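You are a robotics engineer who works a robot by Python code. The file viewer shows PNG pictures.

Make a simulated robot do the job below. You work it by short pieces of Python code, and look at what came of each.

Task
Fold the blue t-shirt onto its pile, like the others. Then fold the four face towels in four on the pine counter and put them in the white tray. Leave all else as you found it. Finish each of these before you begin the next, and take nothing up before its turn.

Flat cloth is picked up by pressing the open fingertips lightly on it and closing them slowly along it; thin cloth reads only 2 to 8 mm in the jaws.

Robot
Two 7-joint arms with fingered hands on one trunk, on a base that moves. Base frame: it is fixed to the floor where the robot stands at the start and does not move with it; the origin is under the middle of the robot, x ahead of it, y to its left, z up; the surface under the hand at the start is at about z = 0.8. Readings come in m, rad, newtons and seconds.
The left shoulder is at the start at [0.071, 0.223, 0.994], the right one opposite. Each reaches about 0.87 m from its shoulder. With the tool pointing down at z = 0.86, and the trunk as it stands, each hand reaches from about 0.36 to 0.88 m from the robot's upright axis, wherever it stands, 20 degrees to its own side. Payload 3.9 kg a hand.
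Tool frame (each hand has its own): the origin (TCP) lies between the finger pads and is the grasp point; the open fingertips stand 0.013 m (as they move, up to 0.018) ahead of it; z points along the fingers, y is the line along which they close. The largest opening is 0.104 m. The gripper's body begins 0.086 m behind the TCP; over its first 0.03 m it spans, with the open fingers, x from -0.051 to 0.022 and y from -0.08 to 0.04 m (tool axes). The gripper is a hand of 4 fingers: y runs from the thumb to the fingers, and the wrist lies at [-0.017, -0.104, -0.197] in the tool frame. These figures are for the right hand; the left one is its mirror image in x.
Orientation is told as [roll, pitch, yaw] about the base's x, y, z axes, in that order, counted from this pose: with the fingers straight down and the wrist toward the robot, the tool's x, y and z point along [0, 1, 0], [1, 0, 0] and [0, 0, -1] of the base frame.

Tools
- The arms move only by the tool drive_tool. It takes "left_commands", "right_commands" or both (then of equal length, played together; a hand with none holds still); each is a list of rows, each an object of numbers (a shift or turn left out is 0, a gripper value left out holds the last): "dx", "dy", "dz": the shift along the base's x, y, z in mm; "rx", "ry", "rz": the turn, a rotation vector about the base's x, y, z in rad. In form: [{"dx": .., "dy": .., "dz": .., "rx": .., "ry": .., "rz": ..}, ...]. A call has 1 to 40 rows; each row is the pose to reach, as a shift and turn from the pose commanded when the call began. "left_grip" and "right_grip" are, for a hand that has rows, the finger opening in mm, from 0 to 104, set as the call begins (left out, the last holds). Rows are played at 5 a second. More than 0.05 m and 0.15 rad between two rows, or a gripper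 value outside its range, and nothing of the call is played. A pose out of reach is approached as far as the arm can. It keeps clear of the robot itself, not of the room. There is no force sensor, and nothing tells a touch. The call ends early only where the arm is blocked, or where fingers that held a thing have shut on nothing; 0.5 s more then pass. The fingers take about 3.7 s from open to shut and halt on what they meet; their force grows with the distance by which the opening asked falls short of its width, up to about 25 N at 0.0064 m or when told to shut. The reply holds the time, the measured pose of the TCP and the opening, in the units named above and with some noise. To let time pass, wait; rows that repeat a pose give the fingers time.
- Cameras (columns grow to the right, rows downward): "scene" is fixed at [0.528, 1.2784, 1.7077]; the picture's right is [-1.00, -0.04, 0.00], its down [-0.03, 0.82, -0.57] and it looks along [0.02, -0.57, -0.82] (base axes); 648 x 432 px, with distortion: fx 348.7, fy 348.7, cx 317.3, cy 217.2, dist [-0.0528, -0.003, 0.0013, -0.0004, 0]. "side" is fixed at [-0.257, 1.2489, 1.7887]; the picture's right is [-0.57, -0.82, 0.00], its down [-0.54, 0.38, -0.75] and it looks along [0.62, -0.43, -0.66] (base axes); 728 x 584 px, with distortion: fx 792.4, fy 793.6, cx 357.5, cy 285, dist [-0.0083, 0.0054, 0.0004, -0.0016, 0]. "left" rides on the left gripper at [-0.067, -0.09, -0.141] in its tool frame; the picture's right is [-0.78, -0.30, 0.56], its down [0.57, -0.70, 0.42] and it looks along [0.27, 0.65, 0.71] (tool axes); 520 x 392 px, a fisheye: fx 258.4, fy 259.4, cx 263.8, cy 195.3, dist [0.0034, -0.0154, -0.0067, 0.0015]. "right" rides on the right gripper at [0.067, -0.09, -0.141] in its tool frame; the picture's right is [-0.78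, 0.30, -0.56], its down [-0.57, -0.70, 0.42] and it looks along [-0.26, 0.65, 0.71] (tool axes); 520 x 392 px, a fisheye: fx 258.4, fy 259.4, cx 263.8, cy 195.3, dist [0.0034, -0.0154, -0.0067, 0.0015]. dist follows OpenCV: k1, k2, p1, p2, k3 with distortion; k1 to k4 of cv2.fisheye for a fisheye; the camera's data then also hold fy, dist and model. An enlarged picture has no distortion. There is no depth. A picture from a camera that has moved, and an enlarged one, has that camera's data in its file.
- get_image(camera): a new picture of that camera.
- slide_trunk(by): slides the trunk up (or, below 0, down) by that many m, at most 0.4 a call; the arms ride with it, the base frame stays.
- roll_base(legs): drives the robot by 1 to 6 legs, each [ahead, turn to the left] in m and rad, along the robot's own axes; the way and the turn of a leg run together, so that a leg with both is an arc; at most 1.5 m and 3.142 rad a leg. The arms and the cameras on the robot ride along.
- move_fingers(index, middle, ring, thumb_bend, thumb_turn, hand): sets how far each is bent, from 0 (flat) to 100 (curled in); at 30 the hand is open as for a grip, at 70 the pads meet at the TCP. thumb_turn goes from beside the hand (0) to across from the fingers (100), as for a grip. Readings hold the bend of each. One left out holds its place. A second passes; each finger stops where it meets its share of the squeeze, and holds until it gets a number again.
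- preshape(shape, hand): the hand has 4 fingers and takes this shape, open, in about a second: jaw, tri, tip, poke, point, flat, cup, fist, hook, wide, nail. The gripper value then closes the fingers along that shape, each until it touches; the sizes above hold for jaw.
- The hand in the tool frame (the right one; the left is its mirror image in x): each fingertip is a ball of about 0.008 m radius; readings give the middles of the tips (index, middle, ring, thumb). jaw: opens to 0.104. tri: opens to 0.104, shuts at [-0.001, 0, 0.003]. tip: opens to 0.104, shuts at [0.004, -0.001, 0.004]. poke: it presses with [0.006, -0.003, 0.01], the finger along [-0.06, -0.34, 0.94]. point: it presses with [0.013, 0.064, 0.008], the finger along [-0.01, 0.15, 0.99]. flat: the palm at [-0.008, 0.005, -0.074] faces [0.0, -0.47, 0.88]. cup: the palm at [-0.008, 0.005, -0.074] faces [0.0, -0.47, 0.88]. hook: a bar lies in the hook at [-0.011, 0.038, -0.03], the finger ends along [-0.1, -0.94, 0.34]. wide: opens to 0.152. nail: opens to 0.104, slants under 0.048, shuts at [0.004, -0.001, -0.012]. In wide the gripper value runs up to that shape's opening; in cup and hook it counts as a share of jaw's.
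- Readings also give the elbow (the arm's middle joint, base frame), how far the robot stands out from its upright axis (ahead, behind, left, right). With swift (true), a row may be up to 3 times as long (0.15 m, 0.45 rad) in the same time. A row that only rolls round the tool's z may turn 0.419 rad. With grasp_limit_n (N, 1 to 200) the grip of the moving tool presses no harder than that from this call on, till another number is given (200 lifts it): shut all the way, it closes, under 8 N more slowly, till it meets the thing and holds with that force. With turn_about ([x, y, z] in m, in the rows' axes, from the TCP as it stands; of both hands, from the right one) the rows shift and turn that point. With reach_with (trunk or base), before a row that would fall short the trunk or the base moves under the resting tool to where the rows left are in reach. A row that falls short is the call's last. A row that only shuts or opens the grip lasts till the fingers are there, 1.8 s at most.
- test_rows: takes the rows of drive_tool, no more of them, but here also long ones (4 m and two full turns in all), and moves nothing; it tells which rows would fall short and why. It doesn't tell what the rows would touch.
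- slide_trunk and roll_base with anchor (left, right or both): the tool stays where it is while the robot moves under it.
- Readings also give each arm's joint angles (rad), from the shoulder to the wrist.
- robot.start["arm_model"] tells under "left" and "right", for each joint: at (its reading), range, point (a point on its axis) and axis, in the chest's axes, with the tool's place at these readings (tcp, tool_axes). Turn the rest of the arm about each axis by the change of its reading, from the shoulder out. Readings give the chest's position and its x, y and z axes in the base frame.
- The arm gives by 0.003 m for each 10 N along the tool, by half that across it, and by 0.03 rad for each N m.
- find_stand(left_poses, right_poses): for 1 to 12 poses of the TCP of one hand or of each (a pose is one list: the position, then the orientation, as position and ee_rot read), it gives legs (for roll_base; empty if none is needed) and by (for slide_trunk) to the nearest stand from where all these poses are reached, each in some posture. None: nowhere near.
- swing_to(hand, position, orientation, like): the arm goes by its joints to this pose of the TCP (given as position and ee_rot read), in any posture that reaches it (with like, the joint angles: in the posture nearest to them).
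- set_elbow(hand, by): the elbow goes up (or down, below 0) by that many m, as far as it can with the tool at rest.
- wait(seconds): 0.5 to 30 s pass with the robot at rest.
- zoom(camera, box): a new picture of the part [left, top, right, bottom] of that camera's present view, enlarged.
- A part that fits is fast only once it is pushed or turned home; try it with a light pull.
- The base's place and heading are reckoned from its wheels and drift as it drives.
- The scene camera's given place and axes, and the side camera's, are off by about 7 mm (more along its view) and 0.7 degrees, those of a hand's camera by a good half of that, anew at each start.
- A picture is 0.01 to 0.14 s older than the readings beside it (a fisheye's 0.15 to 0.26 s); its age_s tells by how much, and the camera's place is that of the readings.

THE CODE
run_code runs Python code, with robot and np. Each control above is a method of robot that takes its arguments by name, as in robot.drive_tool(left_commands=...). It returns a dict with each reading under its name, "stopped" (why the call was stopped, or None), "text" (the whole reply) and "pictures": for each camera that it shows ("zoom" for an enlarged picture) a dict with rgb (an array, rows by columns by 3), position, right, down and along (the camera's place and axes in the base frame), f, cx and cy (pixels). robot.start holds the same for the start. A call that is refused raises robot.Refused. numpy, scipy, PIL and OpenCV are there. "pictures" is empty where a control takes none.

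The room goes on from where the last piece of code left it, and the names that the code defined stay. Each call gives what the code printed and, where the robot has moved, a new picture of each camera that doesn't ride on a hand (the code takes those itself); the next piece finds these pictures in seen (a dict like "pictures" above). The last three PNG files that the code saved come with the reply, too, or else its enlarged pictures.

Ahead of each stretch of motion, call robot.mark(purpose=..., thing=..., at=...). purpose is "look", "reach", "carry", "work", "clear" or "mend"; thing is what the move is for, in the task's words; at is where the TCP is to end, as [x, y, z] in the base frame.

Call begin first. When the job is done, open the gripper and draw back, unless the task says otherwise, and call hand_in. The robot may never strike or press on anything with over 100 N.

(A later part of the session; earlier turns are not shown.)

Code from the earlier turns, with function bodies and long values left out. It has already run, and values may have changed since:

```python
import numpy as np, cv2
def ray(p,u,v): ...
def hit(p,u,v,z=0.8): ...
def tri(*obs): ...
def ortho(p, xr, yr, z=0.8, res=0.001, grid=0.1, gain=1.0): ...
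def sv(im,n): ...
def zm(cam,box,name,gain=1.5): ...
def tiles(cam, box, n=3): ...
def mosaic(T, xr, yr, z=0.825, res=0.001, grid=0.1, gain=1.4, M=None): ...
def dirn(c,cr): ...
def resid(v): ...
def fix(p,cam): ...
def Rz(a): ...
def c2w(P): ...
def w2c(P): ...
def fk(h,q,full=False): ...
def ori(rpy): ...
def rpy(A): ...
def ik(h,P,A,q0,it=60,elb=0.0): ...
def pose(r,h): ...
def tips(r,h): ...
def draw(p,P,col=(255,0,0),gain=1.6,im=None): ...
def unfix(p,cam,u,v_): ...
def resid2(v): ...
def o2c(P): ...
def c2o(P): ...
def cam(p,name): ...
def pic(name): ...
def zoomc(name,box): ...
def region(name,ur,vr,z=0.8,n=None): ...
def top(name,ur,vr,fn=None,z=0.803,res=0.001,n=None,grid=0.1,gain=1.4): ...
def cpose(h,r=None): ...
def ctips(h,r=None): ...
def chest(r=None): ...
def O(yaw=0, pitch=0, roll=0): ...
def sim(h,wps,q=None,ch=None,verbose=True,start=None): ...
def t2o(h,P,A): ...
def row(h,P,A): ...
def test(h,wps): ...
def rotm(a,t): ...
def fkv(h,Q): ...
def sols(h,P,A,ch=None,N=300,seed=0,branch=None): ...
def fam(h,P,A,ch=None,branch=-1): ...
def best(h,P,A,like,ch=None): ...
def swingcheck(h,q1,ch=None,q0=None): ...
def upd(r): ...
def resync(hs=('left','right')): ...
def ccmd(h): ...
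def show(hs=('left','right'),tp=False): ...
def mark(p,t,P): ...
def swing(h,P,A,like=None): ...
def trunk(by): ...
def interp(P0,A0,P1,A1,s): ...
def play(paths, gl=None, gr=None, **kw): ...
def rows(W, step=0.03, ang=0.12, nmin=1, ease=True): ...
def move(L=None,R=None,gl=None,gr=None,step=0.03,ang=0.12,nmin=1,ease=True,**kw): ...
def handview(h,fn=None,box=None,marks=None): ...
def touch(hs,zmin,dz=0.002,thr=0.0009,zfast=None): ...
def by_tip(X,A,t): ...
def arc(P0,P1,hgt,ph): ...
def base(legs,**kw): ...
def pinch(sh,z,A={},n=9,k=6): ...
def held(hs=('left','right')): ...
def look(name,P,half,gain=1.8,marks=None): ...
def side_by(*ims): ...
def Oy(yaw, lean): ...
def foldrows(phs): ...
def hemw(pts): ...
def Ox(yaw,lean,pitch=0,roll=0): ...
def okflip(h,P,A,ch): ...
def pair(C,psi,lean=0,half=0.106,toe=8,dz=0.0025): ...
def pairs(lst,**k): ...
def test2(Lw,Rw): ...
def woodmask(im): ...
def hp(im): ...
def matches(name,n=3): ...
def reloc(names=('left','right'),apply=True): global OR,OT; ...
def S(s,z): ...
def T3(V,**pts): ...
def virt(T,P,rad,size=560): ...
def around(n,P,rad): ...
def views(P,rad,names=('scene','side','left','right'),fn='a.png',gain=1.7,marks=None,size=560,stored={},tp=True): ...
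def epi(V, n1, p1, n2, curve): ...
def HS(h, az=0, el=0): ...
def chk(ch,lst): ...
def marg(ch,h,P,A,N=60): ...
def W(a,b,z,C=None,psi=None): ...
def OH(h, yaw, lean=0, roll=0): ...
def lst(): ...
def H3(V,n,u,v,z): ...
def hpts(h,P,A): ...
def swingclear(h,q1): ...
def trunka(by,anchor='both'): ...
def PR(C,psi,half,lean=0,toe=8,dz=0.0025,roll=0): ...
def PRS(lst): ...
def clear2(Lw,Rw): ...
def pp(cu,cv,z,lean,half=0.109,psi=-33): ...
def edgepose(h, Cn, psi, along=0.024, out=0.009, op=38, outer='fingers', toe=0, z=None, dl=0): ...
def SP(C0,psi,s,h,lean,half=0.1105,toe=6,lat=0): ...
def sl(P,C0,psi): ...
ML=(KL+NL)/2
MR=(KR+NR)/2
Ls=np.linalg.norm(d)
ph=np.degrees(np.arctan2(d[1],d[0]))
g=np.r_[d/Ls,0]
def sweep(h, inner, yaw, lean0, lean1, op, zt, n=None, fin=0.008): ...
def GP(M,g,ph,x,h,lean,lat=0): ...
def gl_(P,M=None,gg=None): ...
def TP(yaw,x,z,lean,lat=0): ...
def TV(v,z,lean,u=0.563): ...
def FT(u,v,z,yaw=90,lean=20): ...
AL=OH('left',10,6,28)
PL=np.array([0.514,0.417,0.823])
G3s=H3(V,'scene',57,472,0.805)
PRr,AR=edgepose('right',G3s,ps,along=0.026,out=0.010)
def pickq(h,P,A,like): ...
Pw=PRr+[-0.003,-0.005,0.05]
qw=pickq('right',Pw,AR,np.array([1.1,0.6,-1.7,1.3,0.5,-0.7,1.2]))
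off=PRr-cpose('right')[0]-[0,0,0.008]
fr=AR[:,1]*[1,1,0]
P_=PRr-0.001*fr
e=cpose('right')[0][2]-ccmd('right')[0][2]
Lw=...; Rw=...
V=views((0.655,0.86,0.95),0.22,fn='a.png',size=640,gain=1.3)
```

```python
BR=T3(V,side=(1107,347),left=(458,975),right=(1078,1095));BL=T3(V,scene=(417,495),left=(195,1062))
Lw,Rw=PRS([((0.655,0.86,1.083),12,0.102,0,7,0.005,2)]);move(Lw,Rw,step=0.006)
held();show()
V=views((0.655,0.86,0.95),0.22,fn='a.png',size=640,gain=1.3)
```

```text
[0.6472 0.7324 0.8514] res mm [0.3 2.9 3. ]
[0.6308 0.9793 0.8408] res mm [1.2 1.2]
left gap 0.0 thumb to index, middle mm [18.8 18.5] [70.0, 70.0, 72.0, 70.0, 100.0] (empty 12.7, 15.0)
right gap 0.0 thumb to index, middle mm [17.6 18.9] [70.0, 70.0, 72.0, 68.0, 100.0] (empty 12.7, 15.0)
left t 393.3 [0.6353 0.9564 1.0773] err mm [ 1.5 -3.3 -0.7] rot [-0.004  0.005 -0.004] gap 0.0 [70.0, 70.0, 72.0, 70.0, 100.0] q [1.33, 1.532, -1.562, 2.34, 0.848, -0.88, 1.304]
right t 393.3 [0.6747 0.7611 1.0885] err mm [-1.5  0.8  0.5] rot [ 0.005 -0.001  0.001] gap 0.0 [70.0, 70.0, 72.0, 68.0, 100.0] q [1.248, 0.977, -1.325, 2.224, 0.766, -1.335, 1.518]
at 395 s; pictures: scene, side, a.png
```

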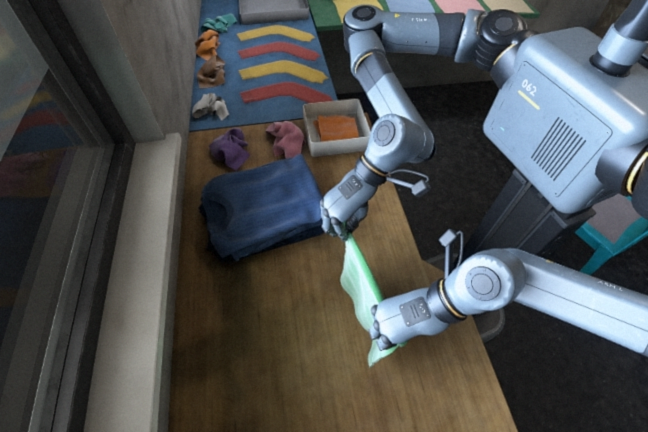

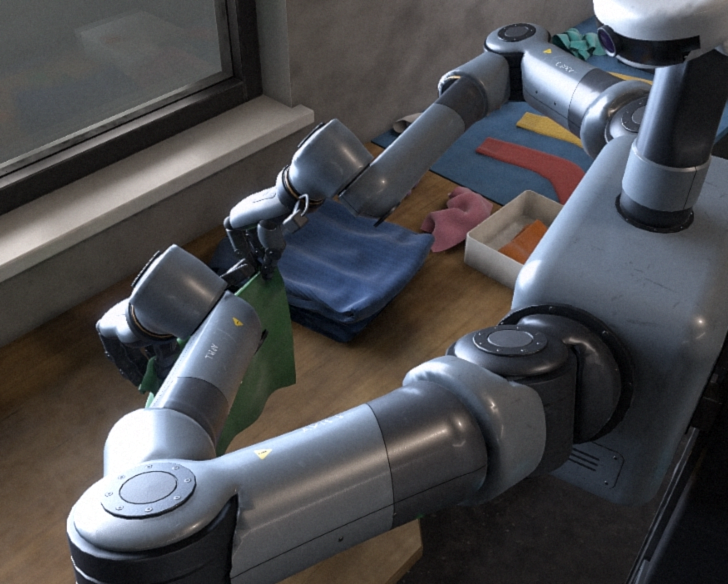

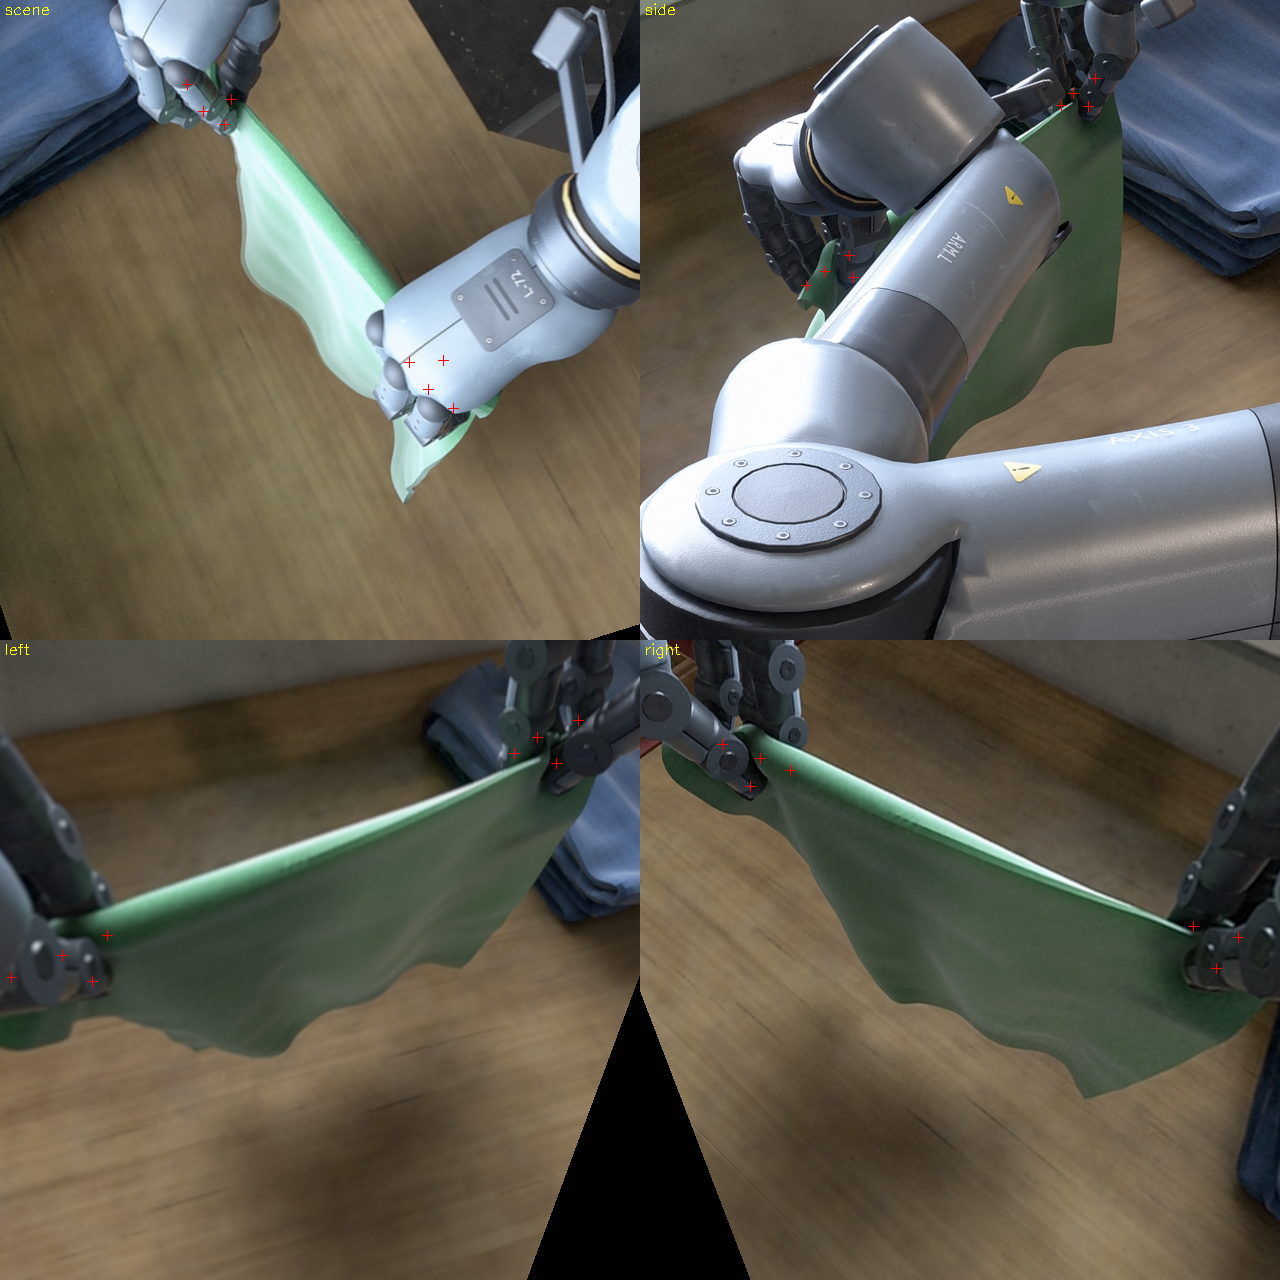

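```python
def SP2(C0,psi,s,h,lean,half,toe=7,lat=0,dz=0.0025):return SP(C0,psi,s,h,lean,half,toe,lat)+(dz,)
C0=(0.635,0.845);HF=0.1005
lst_=[SP2(C0,12,*x,HF,dz=0.001) for x in [(0.0,0.248,0),(0.028,0.224,3),(0.098,0.162,6),(0.168,0.098,5),(0.132,0.10,-5),(0.092,0.08,-15),(0.066,0.058,-20)]]
Lw,Rw=PRS(lst_)
if test2(Lw,Rw):
    mark('work','green face towel',PR(*SP(C0,12,0.035,0.025,-25))[1][0]);move(Lw,Rw,step=0.02)
held();show()
V=views((0.69,0.86,0.82),0.2,fn='a.png',size=640,gain=1.3)
```

```text
every row is in reach
left gap 0.0 thumb to index, middle mm [16.7 17.8] [69.0, 70.0, 72.0, 70.0, 100.0] (empty 12.7, 15.0)
right gap 0.0 thumb to index, middle mm [16.7 18.5] [70.0, 70.0, 72.0, 68.0, 100.0] (empty 12.7, 15.0)
left t 399.5 [0.6793 0.9539 0.8563] err mm [ 0.6 -3.1 -1.7] rot [-0.009  0.002  0.002] gap 0.0 [69.0, 70.0, 72.0, 70.0, 100.0] q [0.616, 1.035, -1.421, 1.703, -0.44, -0.691, 1.913]
right t 399.5 [0.7186 0.7611 0.8603] err mm [-1.9  0.7  0.3] rot [0.002 0.001 0.001] gap 0.0 [70.0, 70.0, 72.0, 68.0, 100.0] q [0.81, 0.695, -1.593, 1.651, -0.276, -1.018, 1.878]
at 400 s; pictures: scene, side, a.png
```

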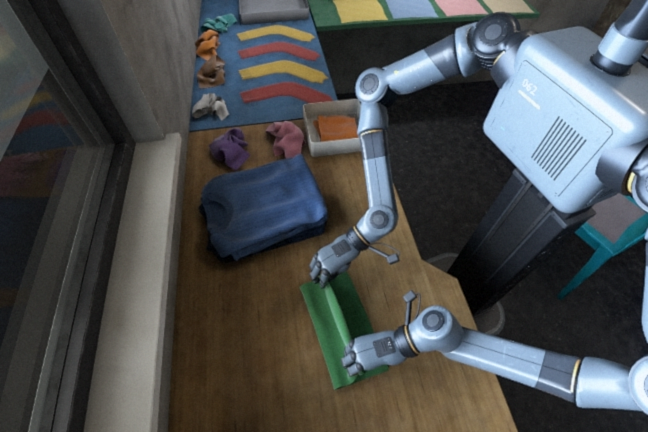

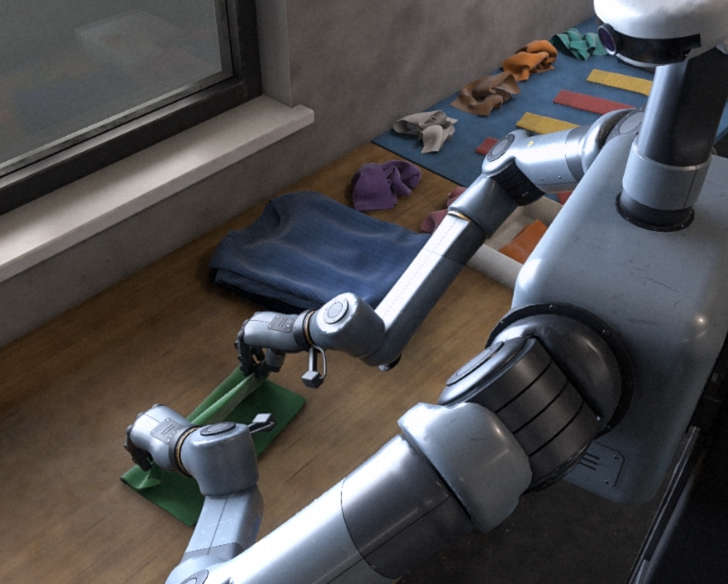

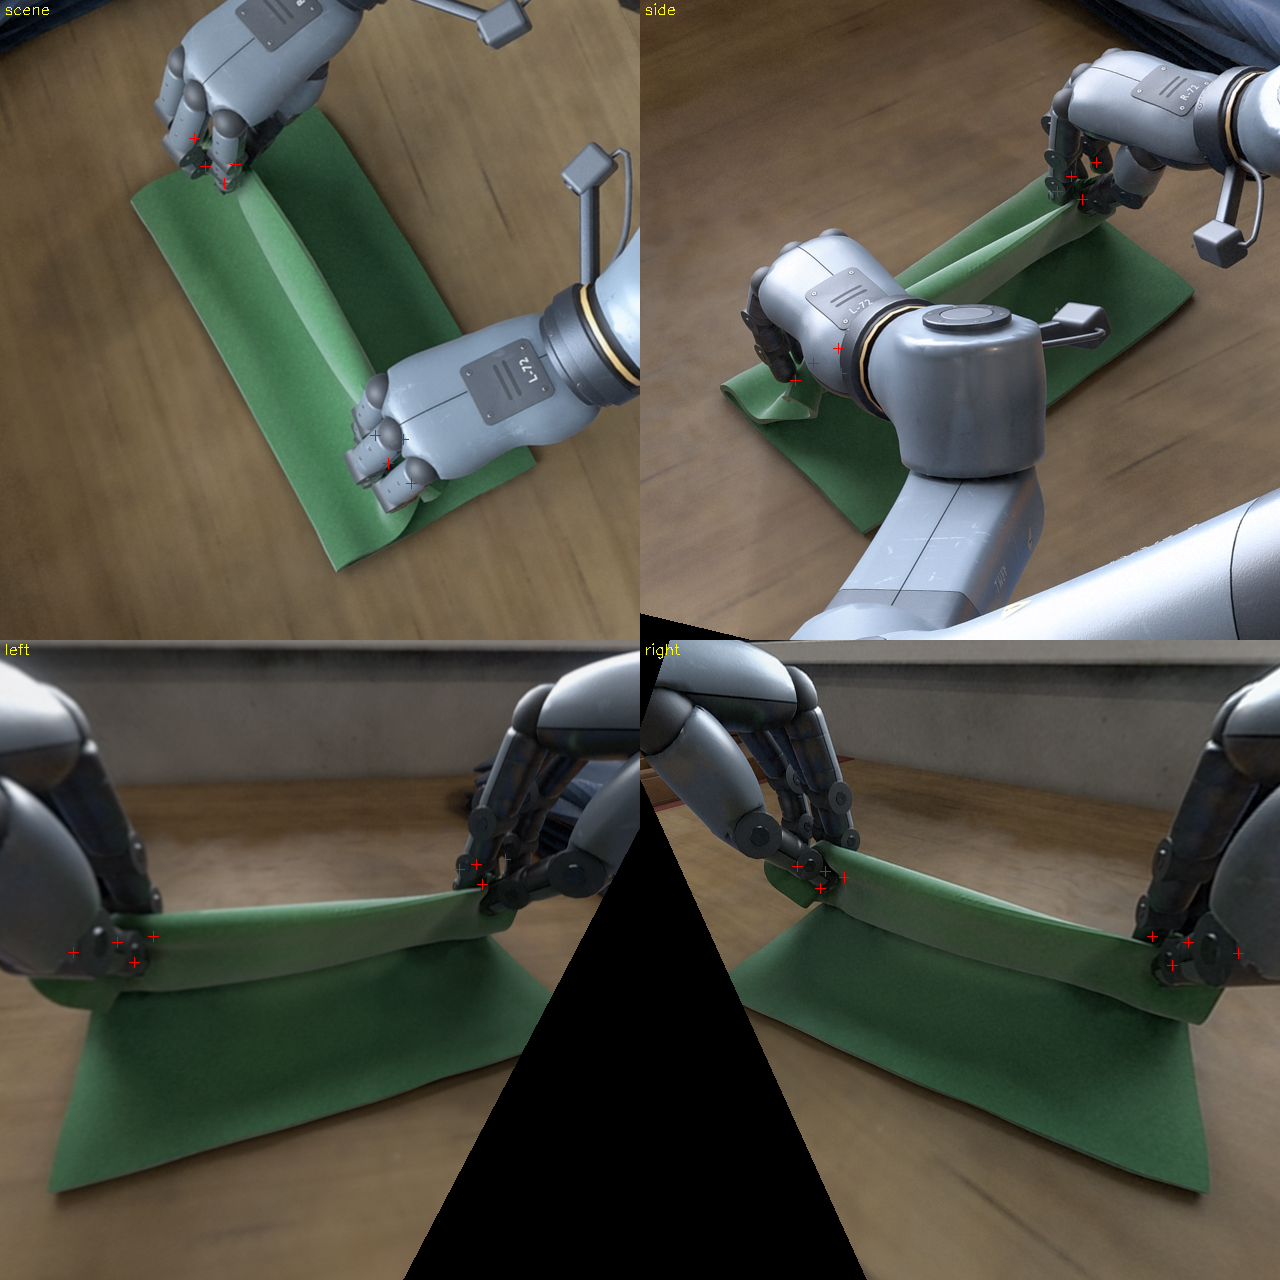

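```python
BL=H3(V,'scene',536,461,0.805);BR=T3(V,side=(1194,295),right=(1207,1191));print(H3(V,'side',1194,293,0.805),H3(V,'side',866,531,0.805))
KL=T3(V,scene=(338,571),side=(722,390));KR=H3(V,'scene',131,203,0.811)
for n,P in dict(BL=BL,BR=BR,KL=KL,KR=KR,L=cpose('left')[0],R=cpose('right')[0]).items():print(n,sl(P,C0,12))
V2=views((0.68,0.985,0.84),0.06,names=('scene','side','left'),fn='a.png',size=600,gain=1.8)
```

```text
[0.6544 0.7048 0.7845] res mm [2.2 2.2]
[0.6411 0.7138 0.805 ] [0.5932 0.9838 0.805 ]
[0.7302 1.0084 0.8043] res mm [0.6 0.6]
BL [-0.0123  0.1462  0.004 ]
BR [-0.0102 -0.1412 -0.0165]
KL [0.1271 0.14   0.0033]
KR [ 0.119  -0.1307  0.01  ]
L [0.066  0.0973 0.0553]
R [ 0.0643 -0.0995  0.0593]
at 400 s; pictures: a.png
```

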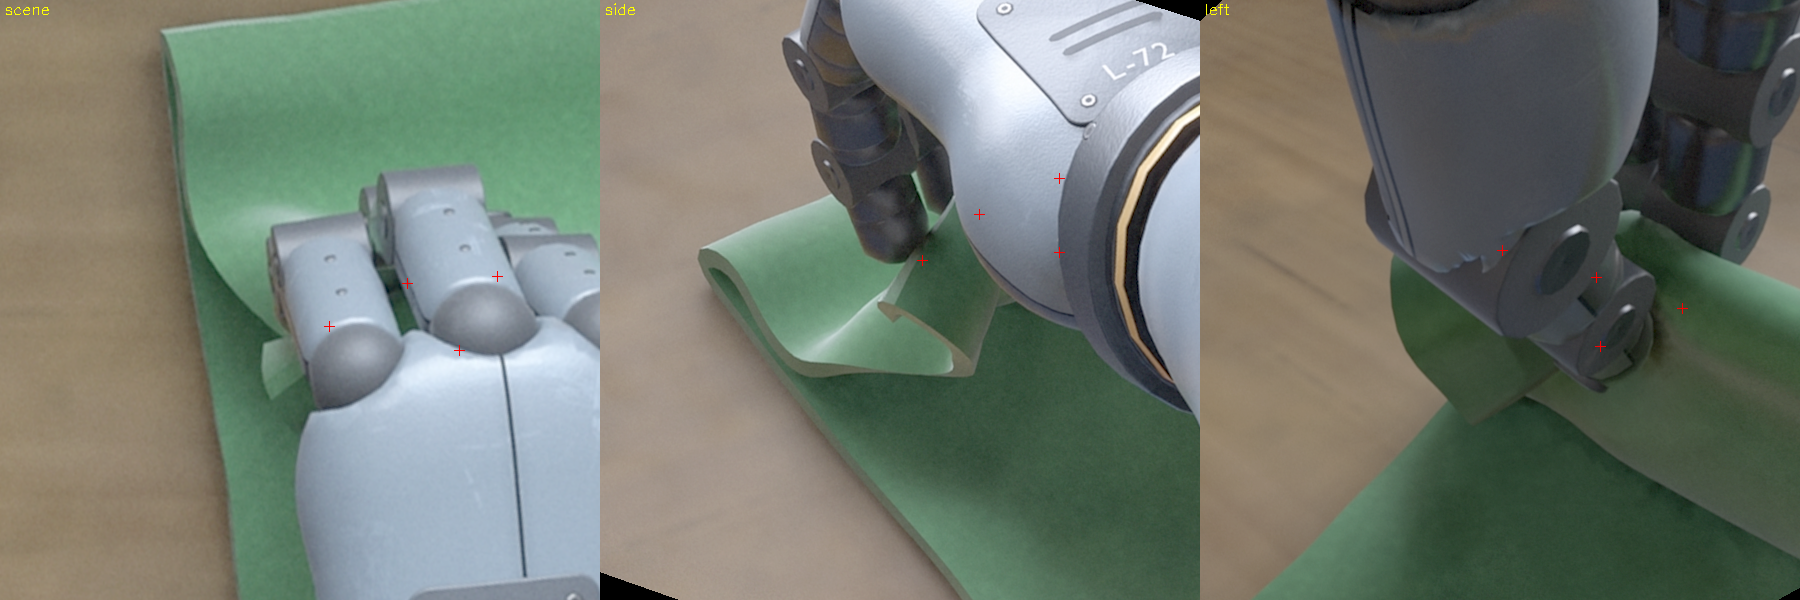

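```python
def finish1(C0,psi,se,HF,thing,dz=0.001,lat=0,toe=7):
    Lw,Rw=PRS([SP2(C0,psi,se+0.017,0.041,-23,HF,toe,lat,dz),SP2(C0,psi,se,0.027,-25,HF,toe,lat,dz)]);move(Lw,Rw,step=0.012)
    o=[SP2(C0,psi,se+a,b,c,HF,toe,lat,dz) for a,b,c in [(0,0.028,-25),(-0.003,0.029,-25),(-0.011,0.029,-25),(-0.025,0.029,-25),(-0.041,0.03,-24),(-0.057,0.032,-23),(-0.069,0.042,-21),(-0.074,0.062,-18)]]
    Lw,Rw=PRS(o);mark('clear',thing,Rw[-1][0]);play({'left':Lw,'right':Rw},gl=30,gr=30)
finish1(C0,10.3,0.032,HF,'green face towel')
show()
V=views((0.68,0.86,0.82),0.2,fn='b.png',size=640,gain=1.3)
```

```text
left t 403.9 [0.5769 0.9348 0.8608] err mm [ 1.2 -1.5 -1.2] rot [-0.005 -0.     0.002] gap 0.0312 [58.0, 58.0, 58.0, 58.0, 100.0] q [0.442, 1.204, -1.429, 1.991, -0.578, -0.801, 1.929]
right t 403.9 [0.6121 0.7391 0.864 ] err mm [0.4 0.5 0. ] rot [-0.004 -0.002  0.002] gap 0.031 [58.0, 58.0, 59.0, 58.0, 100.0] q [0.674, 0.75, -1.644, 1.932, -0.379, -1.276, 1.869]
at 404 s; pictures: scene, side, b.png
```

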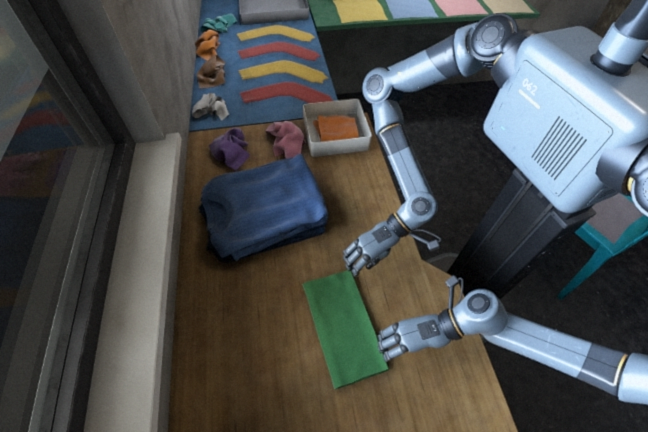

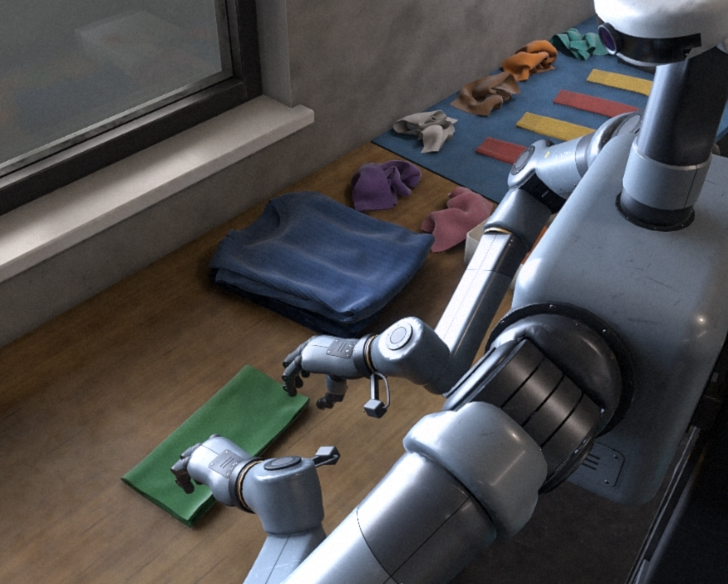

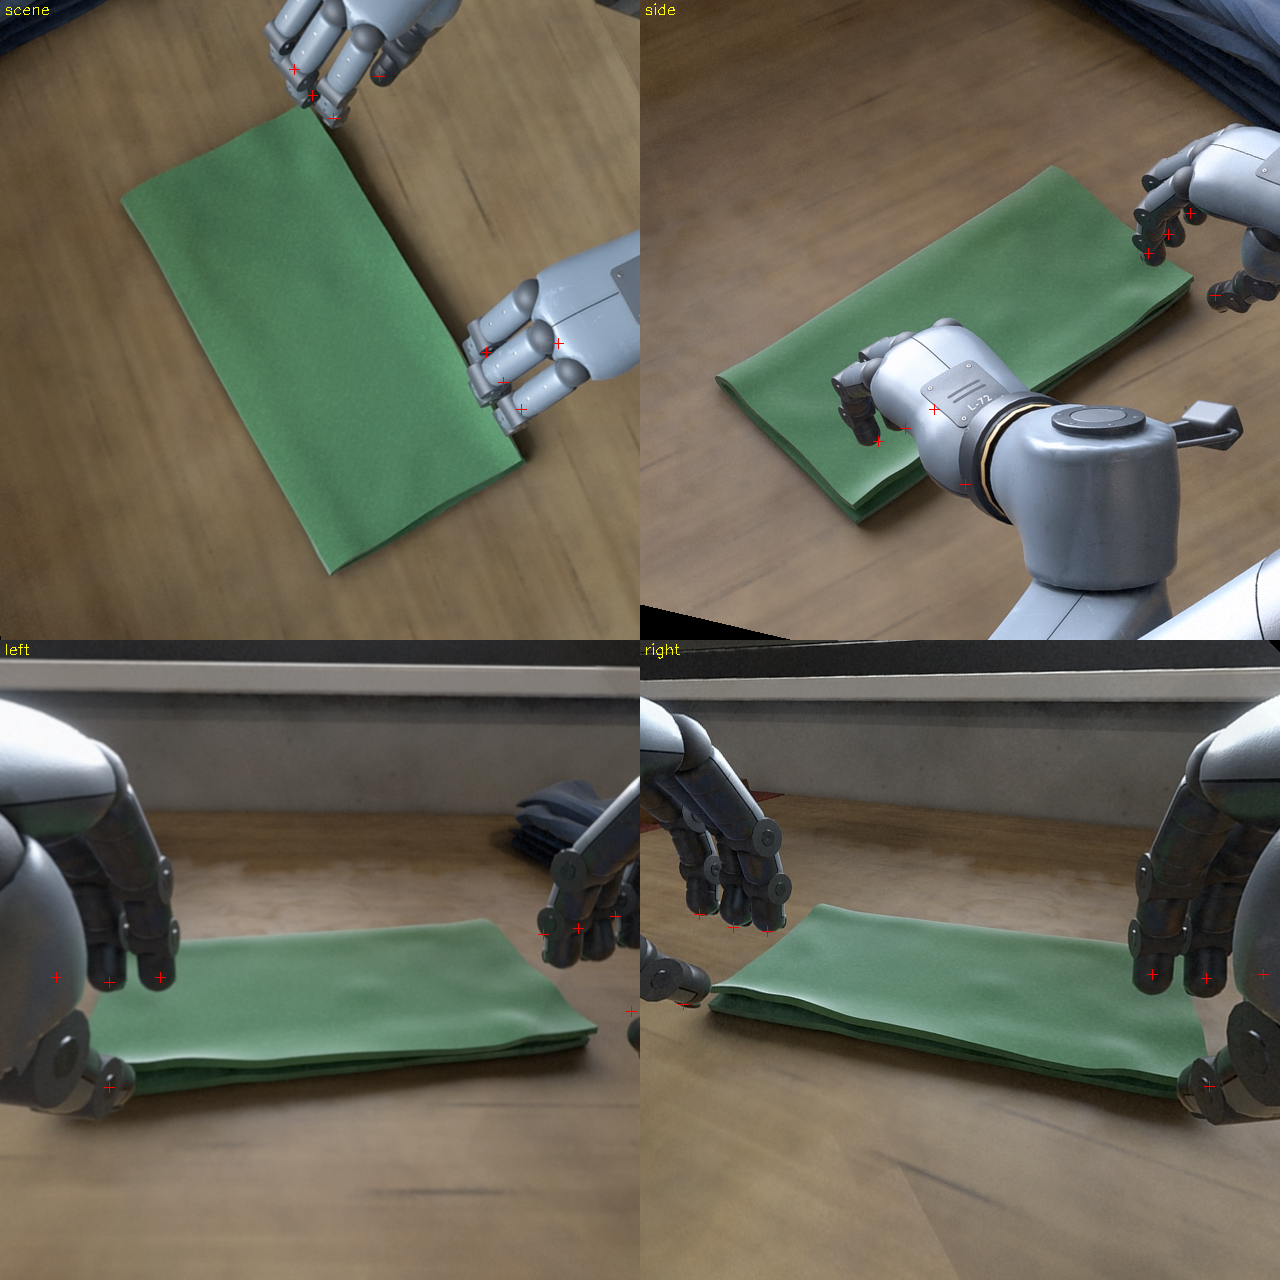

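```python
def approach2(KL,KR,NL,NR,thing):
    global ML,MR,Ls,ph,g,PL,AL
    ML=(KL+NL)/2;MR=(KR+NR)/2;d=(MR-ML)[:2];Ls=np.linalg.norm(d);ph=np.degrees(np.arctan2(d[1],d[0]));g=np.r_[d/Ls,0];print(ML,MR,Ls,ph,[gl_(x) for x in (KL,KR,NL,NR)])
    PL=ML+g*(0.032-0.010);PL[2]=0.8125;AL=Oy(ph,-6)
    l0=ccmd('left')[0];r0=ccmd('right')[0]
    Lw=[(l0+[0.028,0.018,0.025],Oy(-20,-12)),(PL+[0,0,0.065],Oy(ph+15,-6)),(PL+[0,0,0.03],AL)]
    Rw=[(r0+[0.005,-0.04,0.04],Oy(22,-12)),((0.635,0.61,0.96),Oy(40,-4)),((0.645,0.55,0.98),Oy(55,0))]
    mark('reach',thing,PL)
    if test2(Lw,Rw):move(Lw,Rw,gl=48,gr=42,step=0.035,ang=0.14)
    show(tp=True)
approach2(H3(V,'scene',331,573,0.807),H3(V,'scene',121,202,0.811),H3(V,'scene',523,460,0.81),H3(V,'scene',308,102,0.81),'green face towel')
V=views(ML,0.09,names=('scene','left','right'),fn='a.png',size=600,gain=1.5,marks=ctips('left')-[0,0,0.034])
```

```text
[0.6624 0.9968 0.8085] [0.701  0.724  0.8105] 0.27549215184608433 -81.95710953411712 [array([-0.0013,  0.0682,  0.006 ]), array([0.2735, 0.0704, 0.01  ]), array([ 0.0013, -0.0682,  0.009 ]), array([ 0.2775, -0.0704,  0.009 ])]
every row is in reach
left t 407.1 [0.6658 0.9736 0.8413] err mm [ 0.3 -1.4 -1.2] rot [0.005 0.005 0.001] gap 0.0471 [51.0, 51.0, 52.0, 53.0, 100.0] q [0.986, 0.833, -1.649, 0.878, -0.468, 1.009, 1.122]
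    tips [[-0.01, 0.0321, 0.004], [0.0113, 0.0322, 0.0041], [0.0319, 0.0323, -0.0002], [0.0004, -0.0328, 0.0031]] z [0.8405 0.8404 0.8446 0.835 ]
right t 407.1 [0.6453 0.5498 0.98  ] err mm [ 0.3 -0.2  0. ] rot [-0.     0.     0.002] gap 0.042 [54.0, 53.0, 54.0, 54.0, 100.0] q [1.208, 1.689, -1.826, 2.361, 0.778, -0.349, 0.639]
    tips [[0.0082, 0.0288, 0.0039], [-0.0107, 0.0288, 0.004], [-0.0322, 0.029, 0.0007], [-0.0007, -0.0298, 0.0034]] z [0.9761 0.976  0.9793 0.9766]
at 407 s; pictures: scene, side, a.png
```

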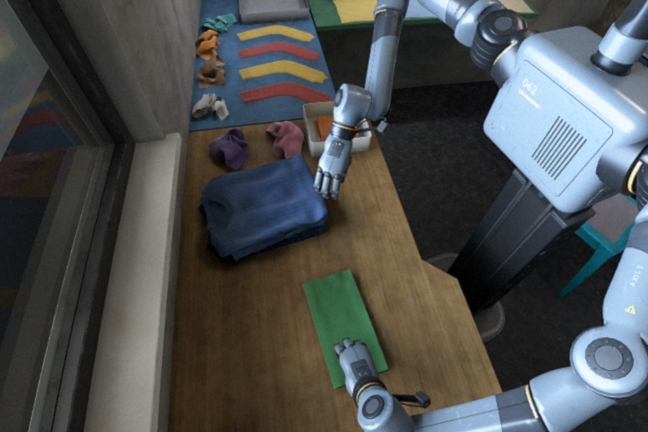

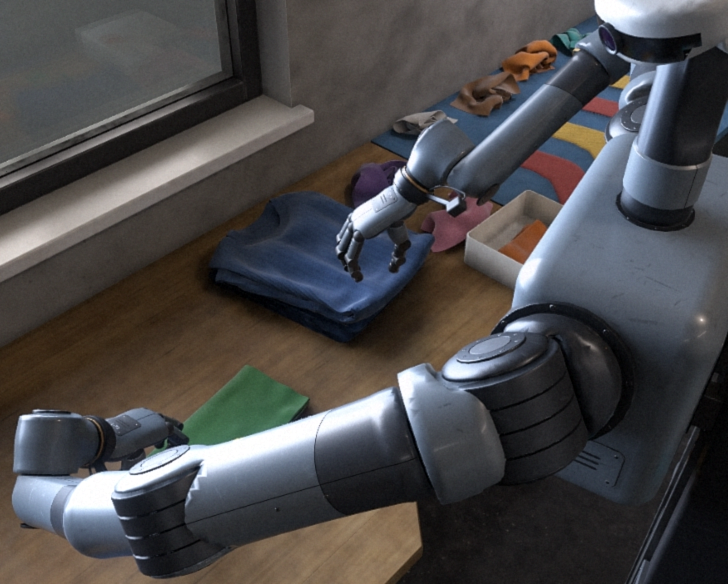

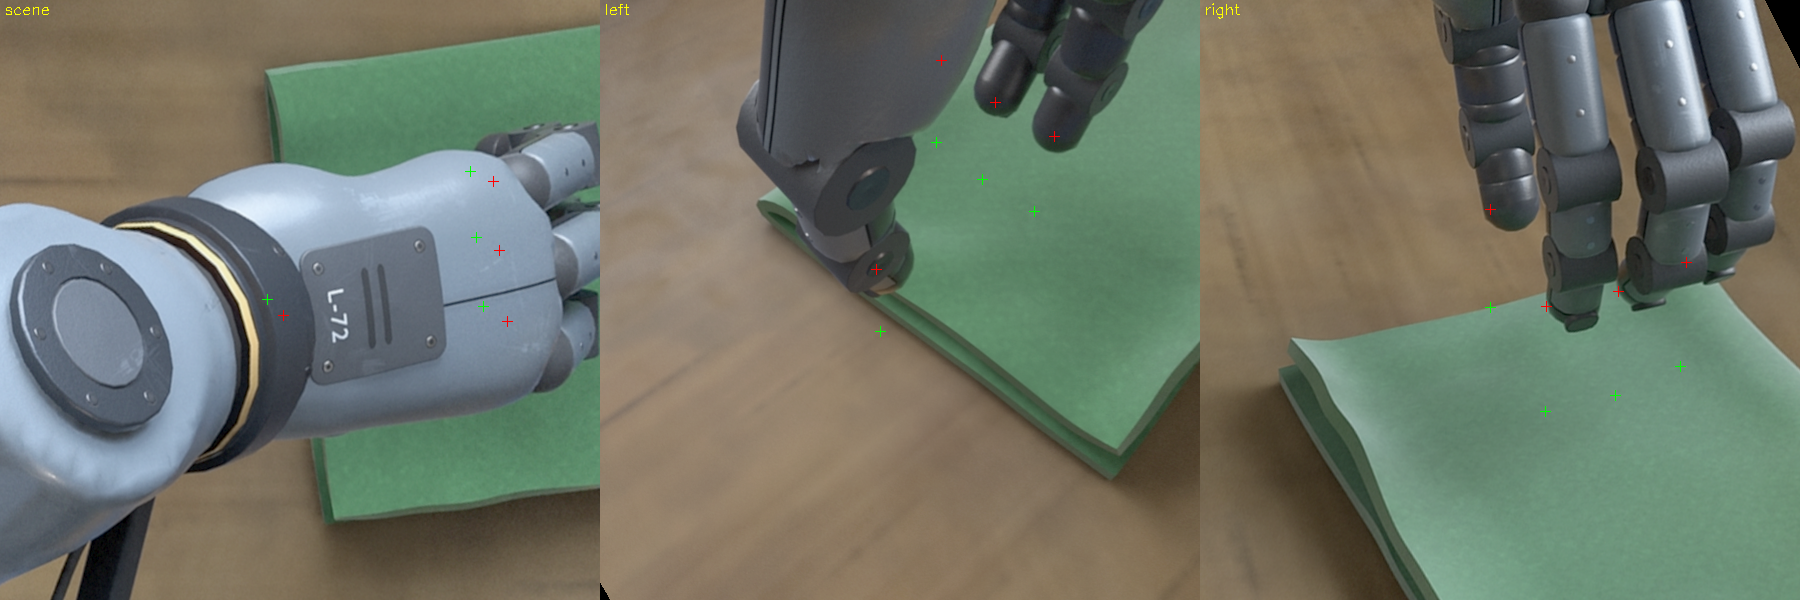

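```python
import inspect
print(PL,ph,ML,MR,g)
show()
```

```text
[0.6655 0.975  0.8125] -81.95710953411712 [0.6624 0.9968 0.8085] [0.701  0.724  0.8105] [ 0.1399 -0.9902  0.    ]
left t 407.1 [0.6658 0.9736 0.8413] err mm [ 0.3 -1.4 -1.2] rot [0.005 0.005 0.001] gap 0.0471 [51.0, 51.0, 52.0, 53.0, 100.0] q [0.986, 0.833, -1.649, 0.878, -0.468, 1.009, 1.122]
right t 407.1 [0.6453 0.5498 0.98  ] err mm [ 0.3 -0.2  0. ] rot [-0.     0.     0.002] gap 0.042 [54.0, 53.0, 54.0, 54.0, 100.0] q [1.208, 1.689, -1.826, 2.361, 0.778, -0.349, 0.639]
at 407 s; pictures: none, as the robot has not moved
```

```python
V=views(np.array([0.675,0.93,0.81]),0.16,marks=[ML,PL])
```

```text
at 407 s; pictures: a.png
```

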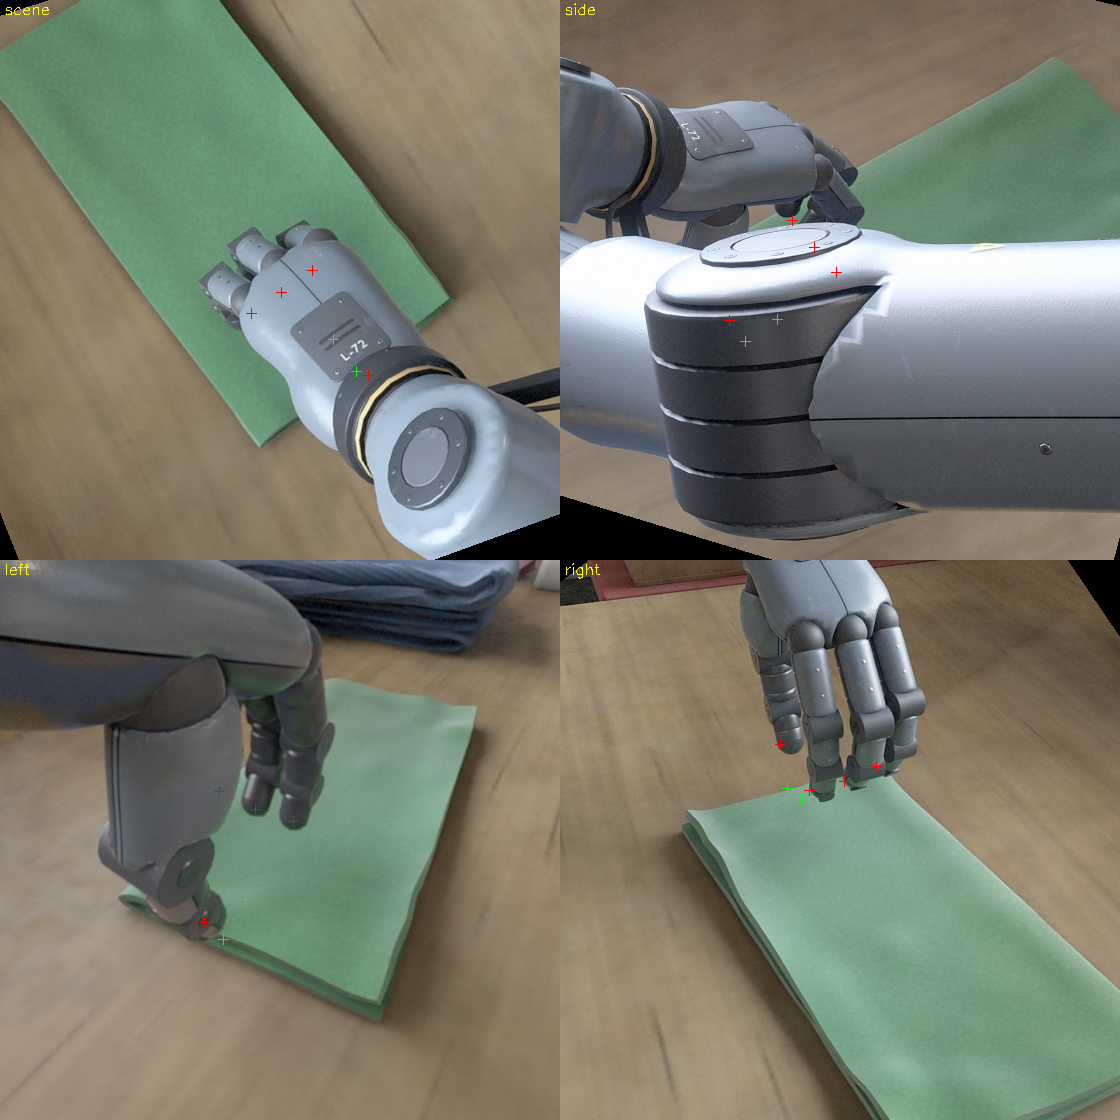

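```python
PL2=PL-g*0.0015
mark('reach','green face towel',PL2)
move(L=[(PL2-[0,0,0.0025],AL)],step=0.012)
show(['left'],tp=True)
V=views(ML,0.06,names=('left','right'))
```

```text
left t 408.3 [0.6666 0.9738 0.8117] err mm [ 1.3 -2.7  1.7] rot [0.003 0.002 0.003] gap 0.0477 [51.0, 52.0, 52.0, 52.0, 100.0] q [0.942, 0.733, -1.651, 0.724, -0.438, 1.037, 1.058]
    tips [[-0.01, 0.0321, 0.004], [0.0108, 0.0323, 0.0031], [0.0319, 0.0323, -0.0002], [0.0004, -0.0328, 0.0031]] z [0.811  0.8119 0.8151 0.8053]
at 408 s; pictures: scene, side, a.png
```

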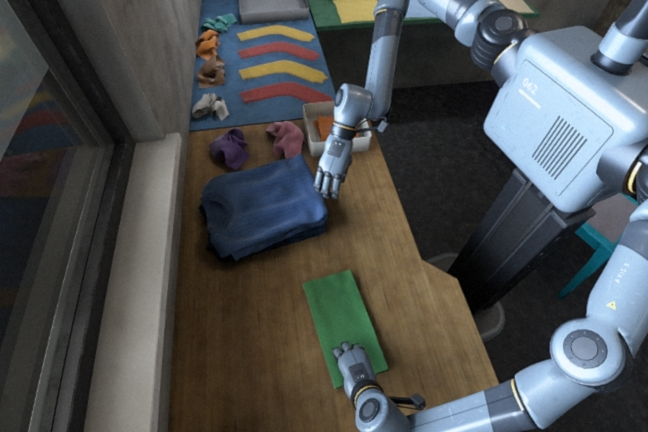

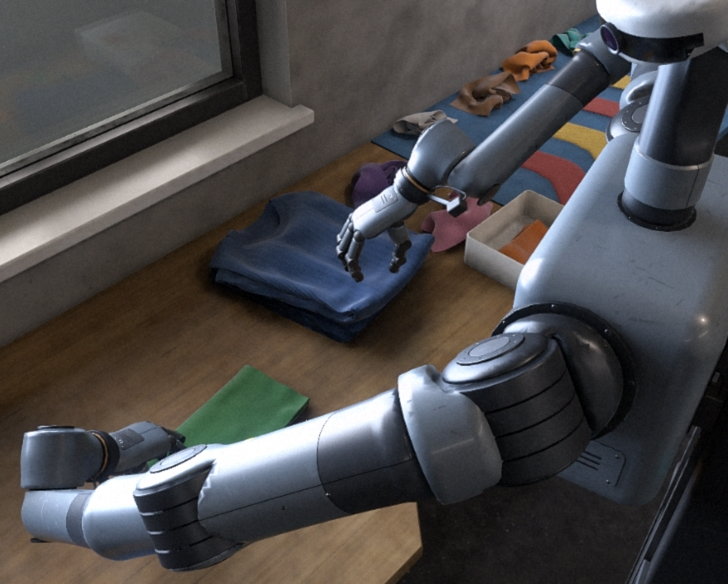

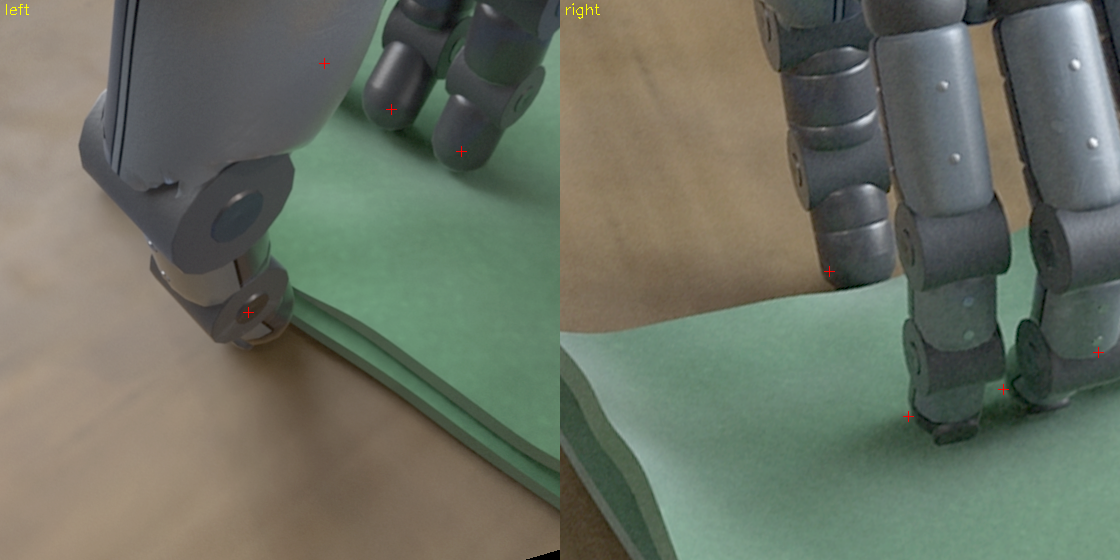

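```python
play({'left':sweep('left','fingers',ph,-6,-11,48,0.8085)},gl=0)
held(['left']);show(['left'],tp=True)
print(gl_(cpose('left')[0]))
V=views(ML+g*0.04,0.11,names=('left','right','scene'))
```

```text
left gap 0.0 thumb to index, middle mm [21.  24.1] [70.0, 70.0, 72.0, 65.0, 100.0] (empty 12.7, 15.0)
left t 410.9 [0.6725 0.9494 0.8136] err mm [ 2.4 -0.7  3.1] rot [-0.     0.002  0.004] gap 0.0 [70.0, 70.0, 72.0, 65.0, 100.0] q [0.916, 0.684, -1.613, 0.684, -0.386, 1.075, 1.021]
    tips [[-0.0073, 0.0035, 0.0048], [0.0109, 0.0055, 0.0039], [0.0291, 0.001, 0.0002], [0.0001, -0.016, 0.0028]] z [0.8096 0.8108 0.8135 0.8078]
[0.0483 0.0033 0.0126]
at 411 s; pictures: scene, side, a.png
```

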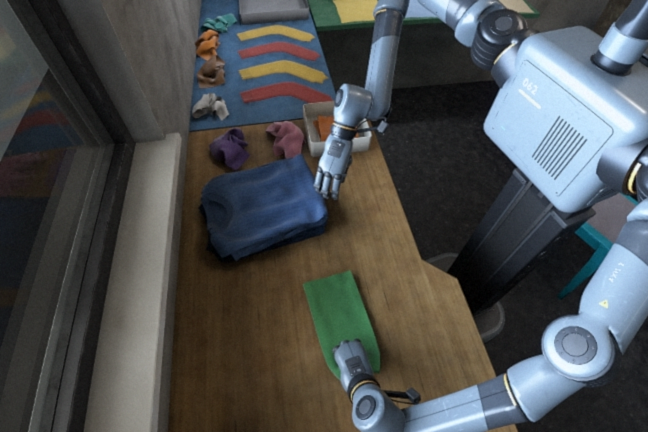

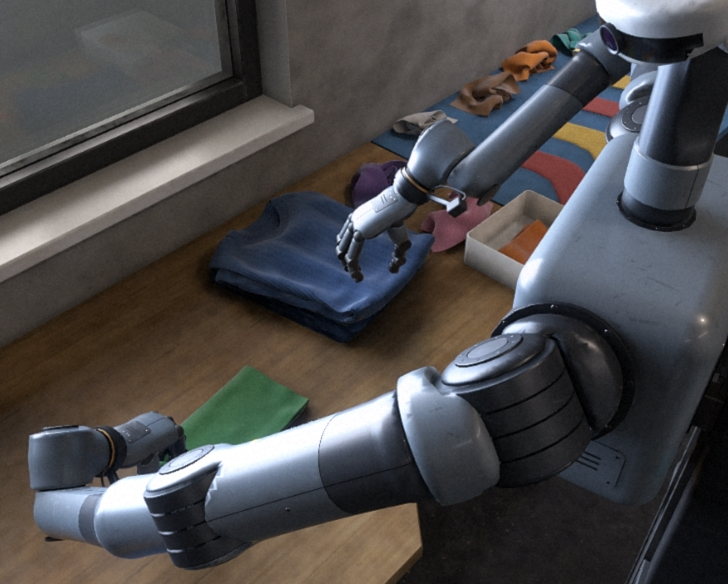

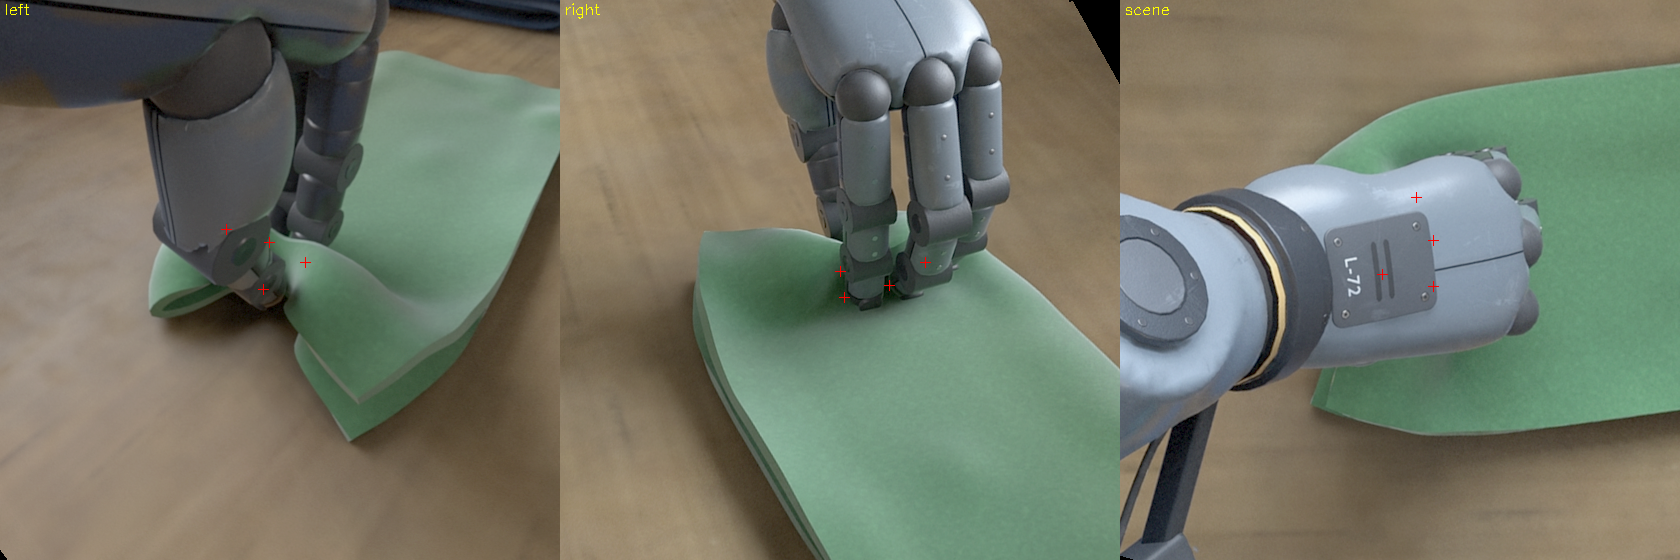

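```python
Lw=[GP(ML,g,ph,*x) for x in [(0.055,0.045,-8,0.002),(0.095,0.085,0,0.004),(0.14,0.095,10,0.006),(0.185,0.074,20,0.008),(0.208,0.052,24,0.008)]]
mark('work','green face towel',Lw[-1][0])
test('left',Lw)
move(L=Lw,step=0.022)
held(['left']);show(['left'])
V=views(ML+g*0.21+[0,0,0.01],0.12,size=600)
```

```text
left every row is in reach
left fingertips at the last pose, as now bent (base frame): [[0.559, 0.926, 0.847], [0.576, 0.931, 0.846], [0.592, 0.94, 0.852], [0.559, 0.945, 0.856]]
left gap 0.0 thumb to index, middle mm [16.7 20.3] [71.0, 71.0, 72.0, 66.0, 100.0] (empty 12.7, 15.0)
left t 413.8 [0.7007 0.7901 0.8517] err mm [ 1.3 -1.8 -1.3] rot [-0.     0.004  0.005] gap 0.0 [71.0, 71.0, 72.0, 66.0, 100.0] q [1.415, 0.354, -2.026, 0.873, -0.86, 0.806, 1.993]
at 414 s; pictures: scene, side, a.png
```

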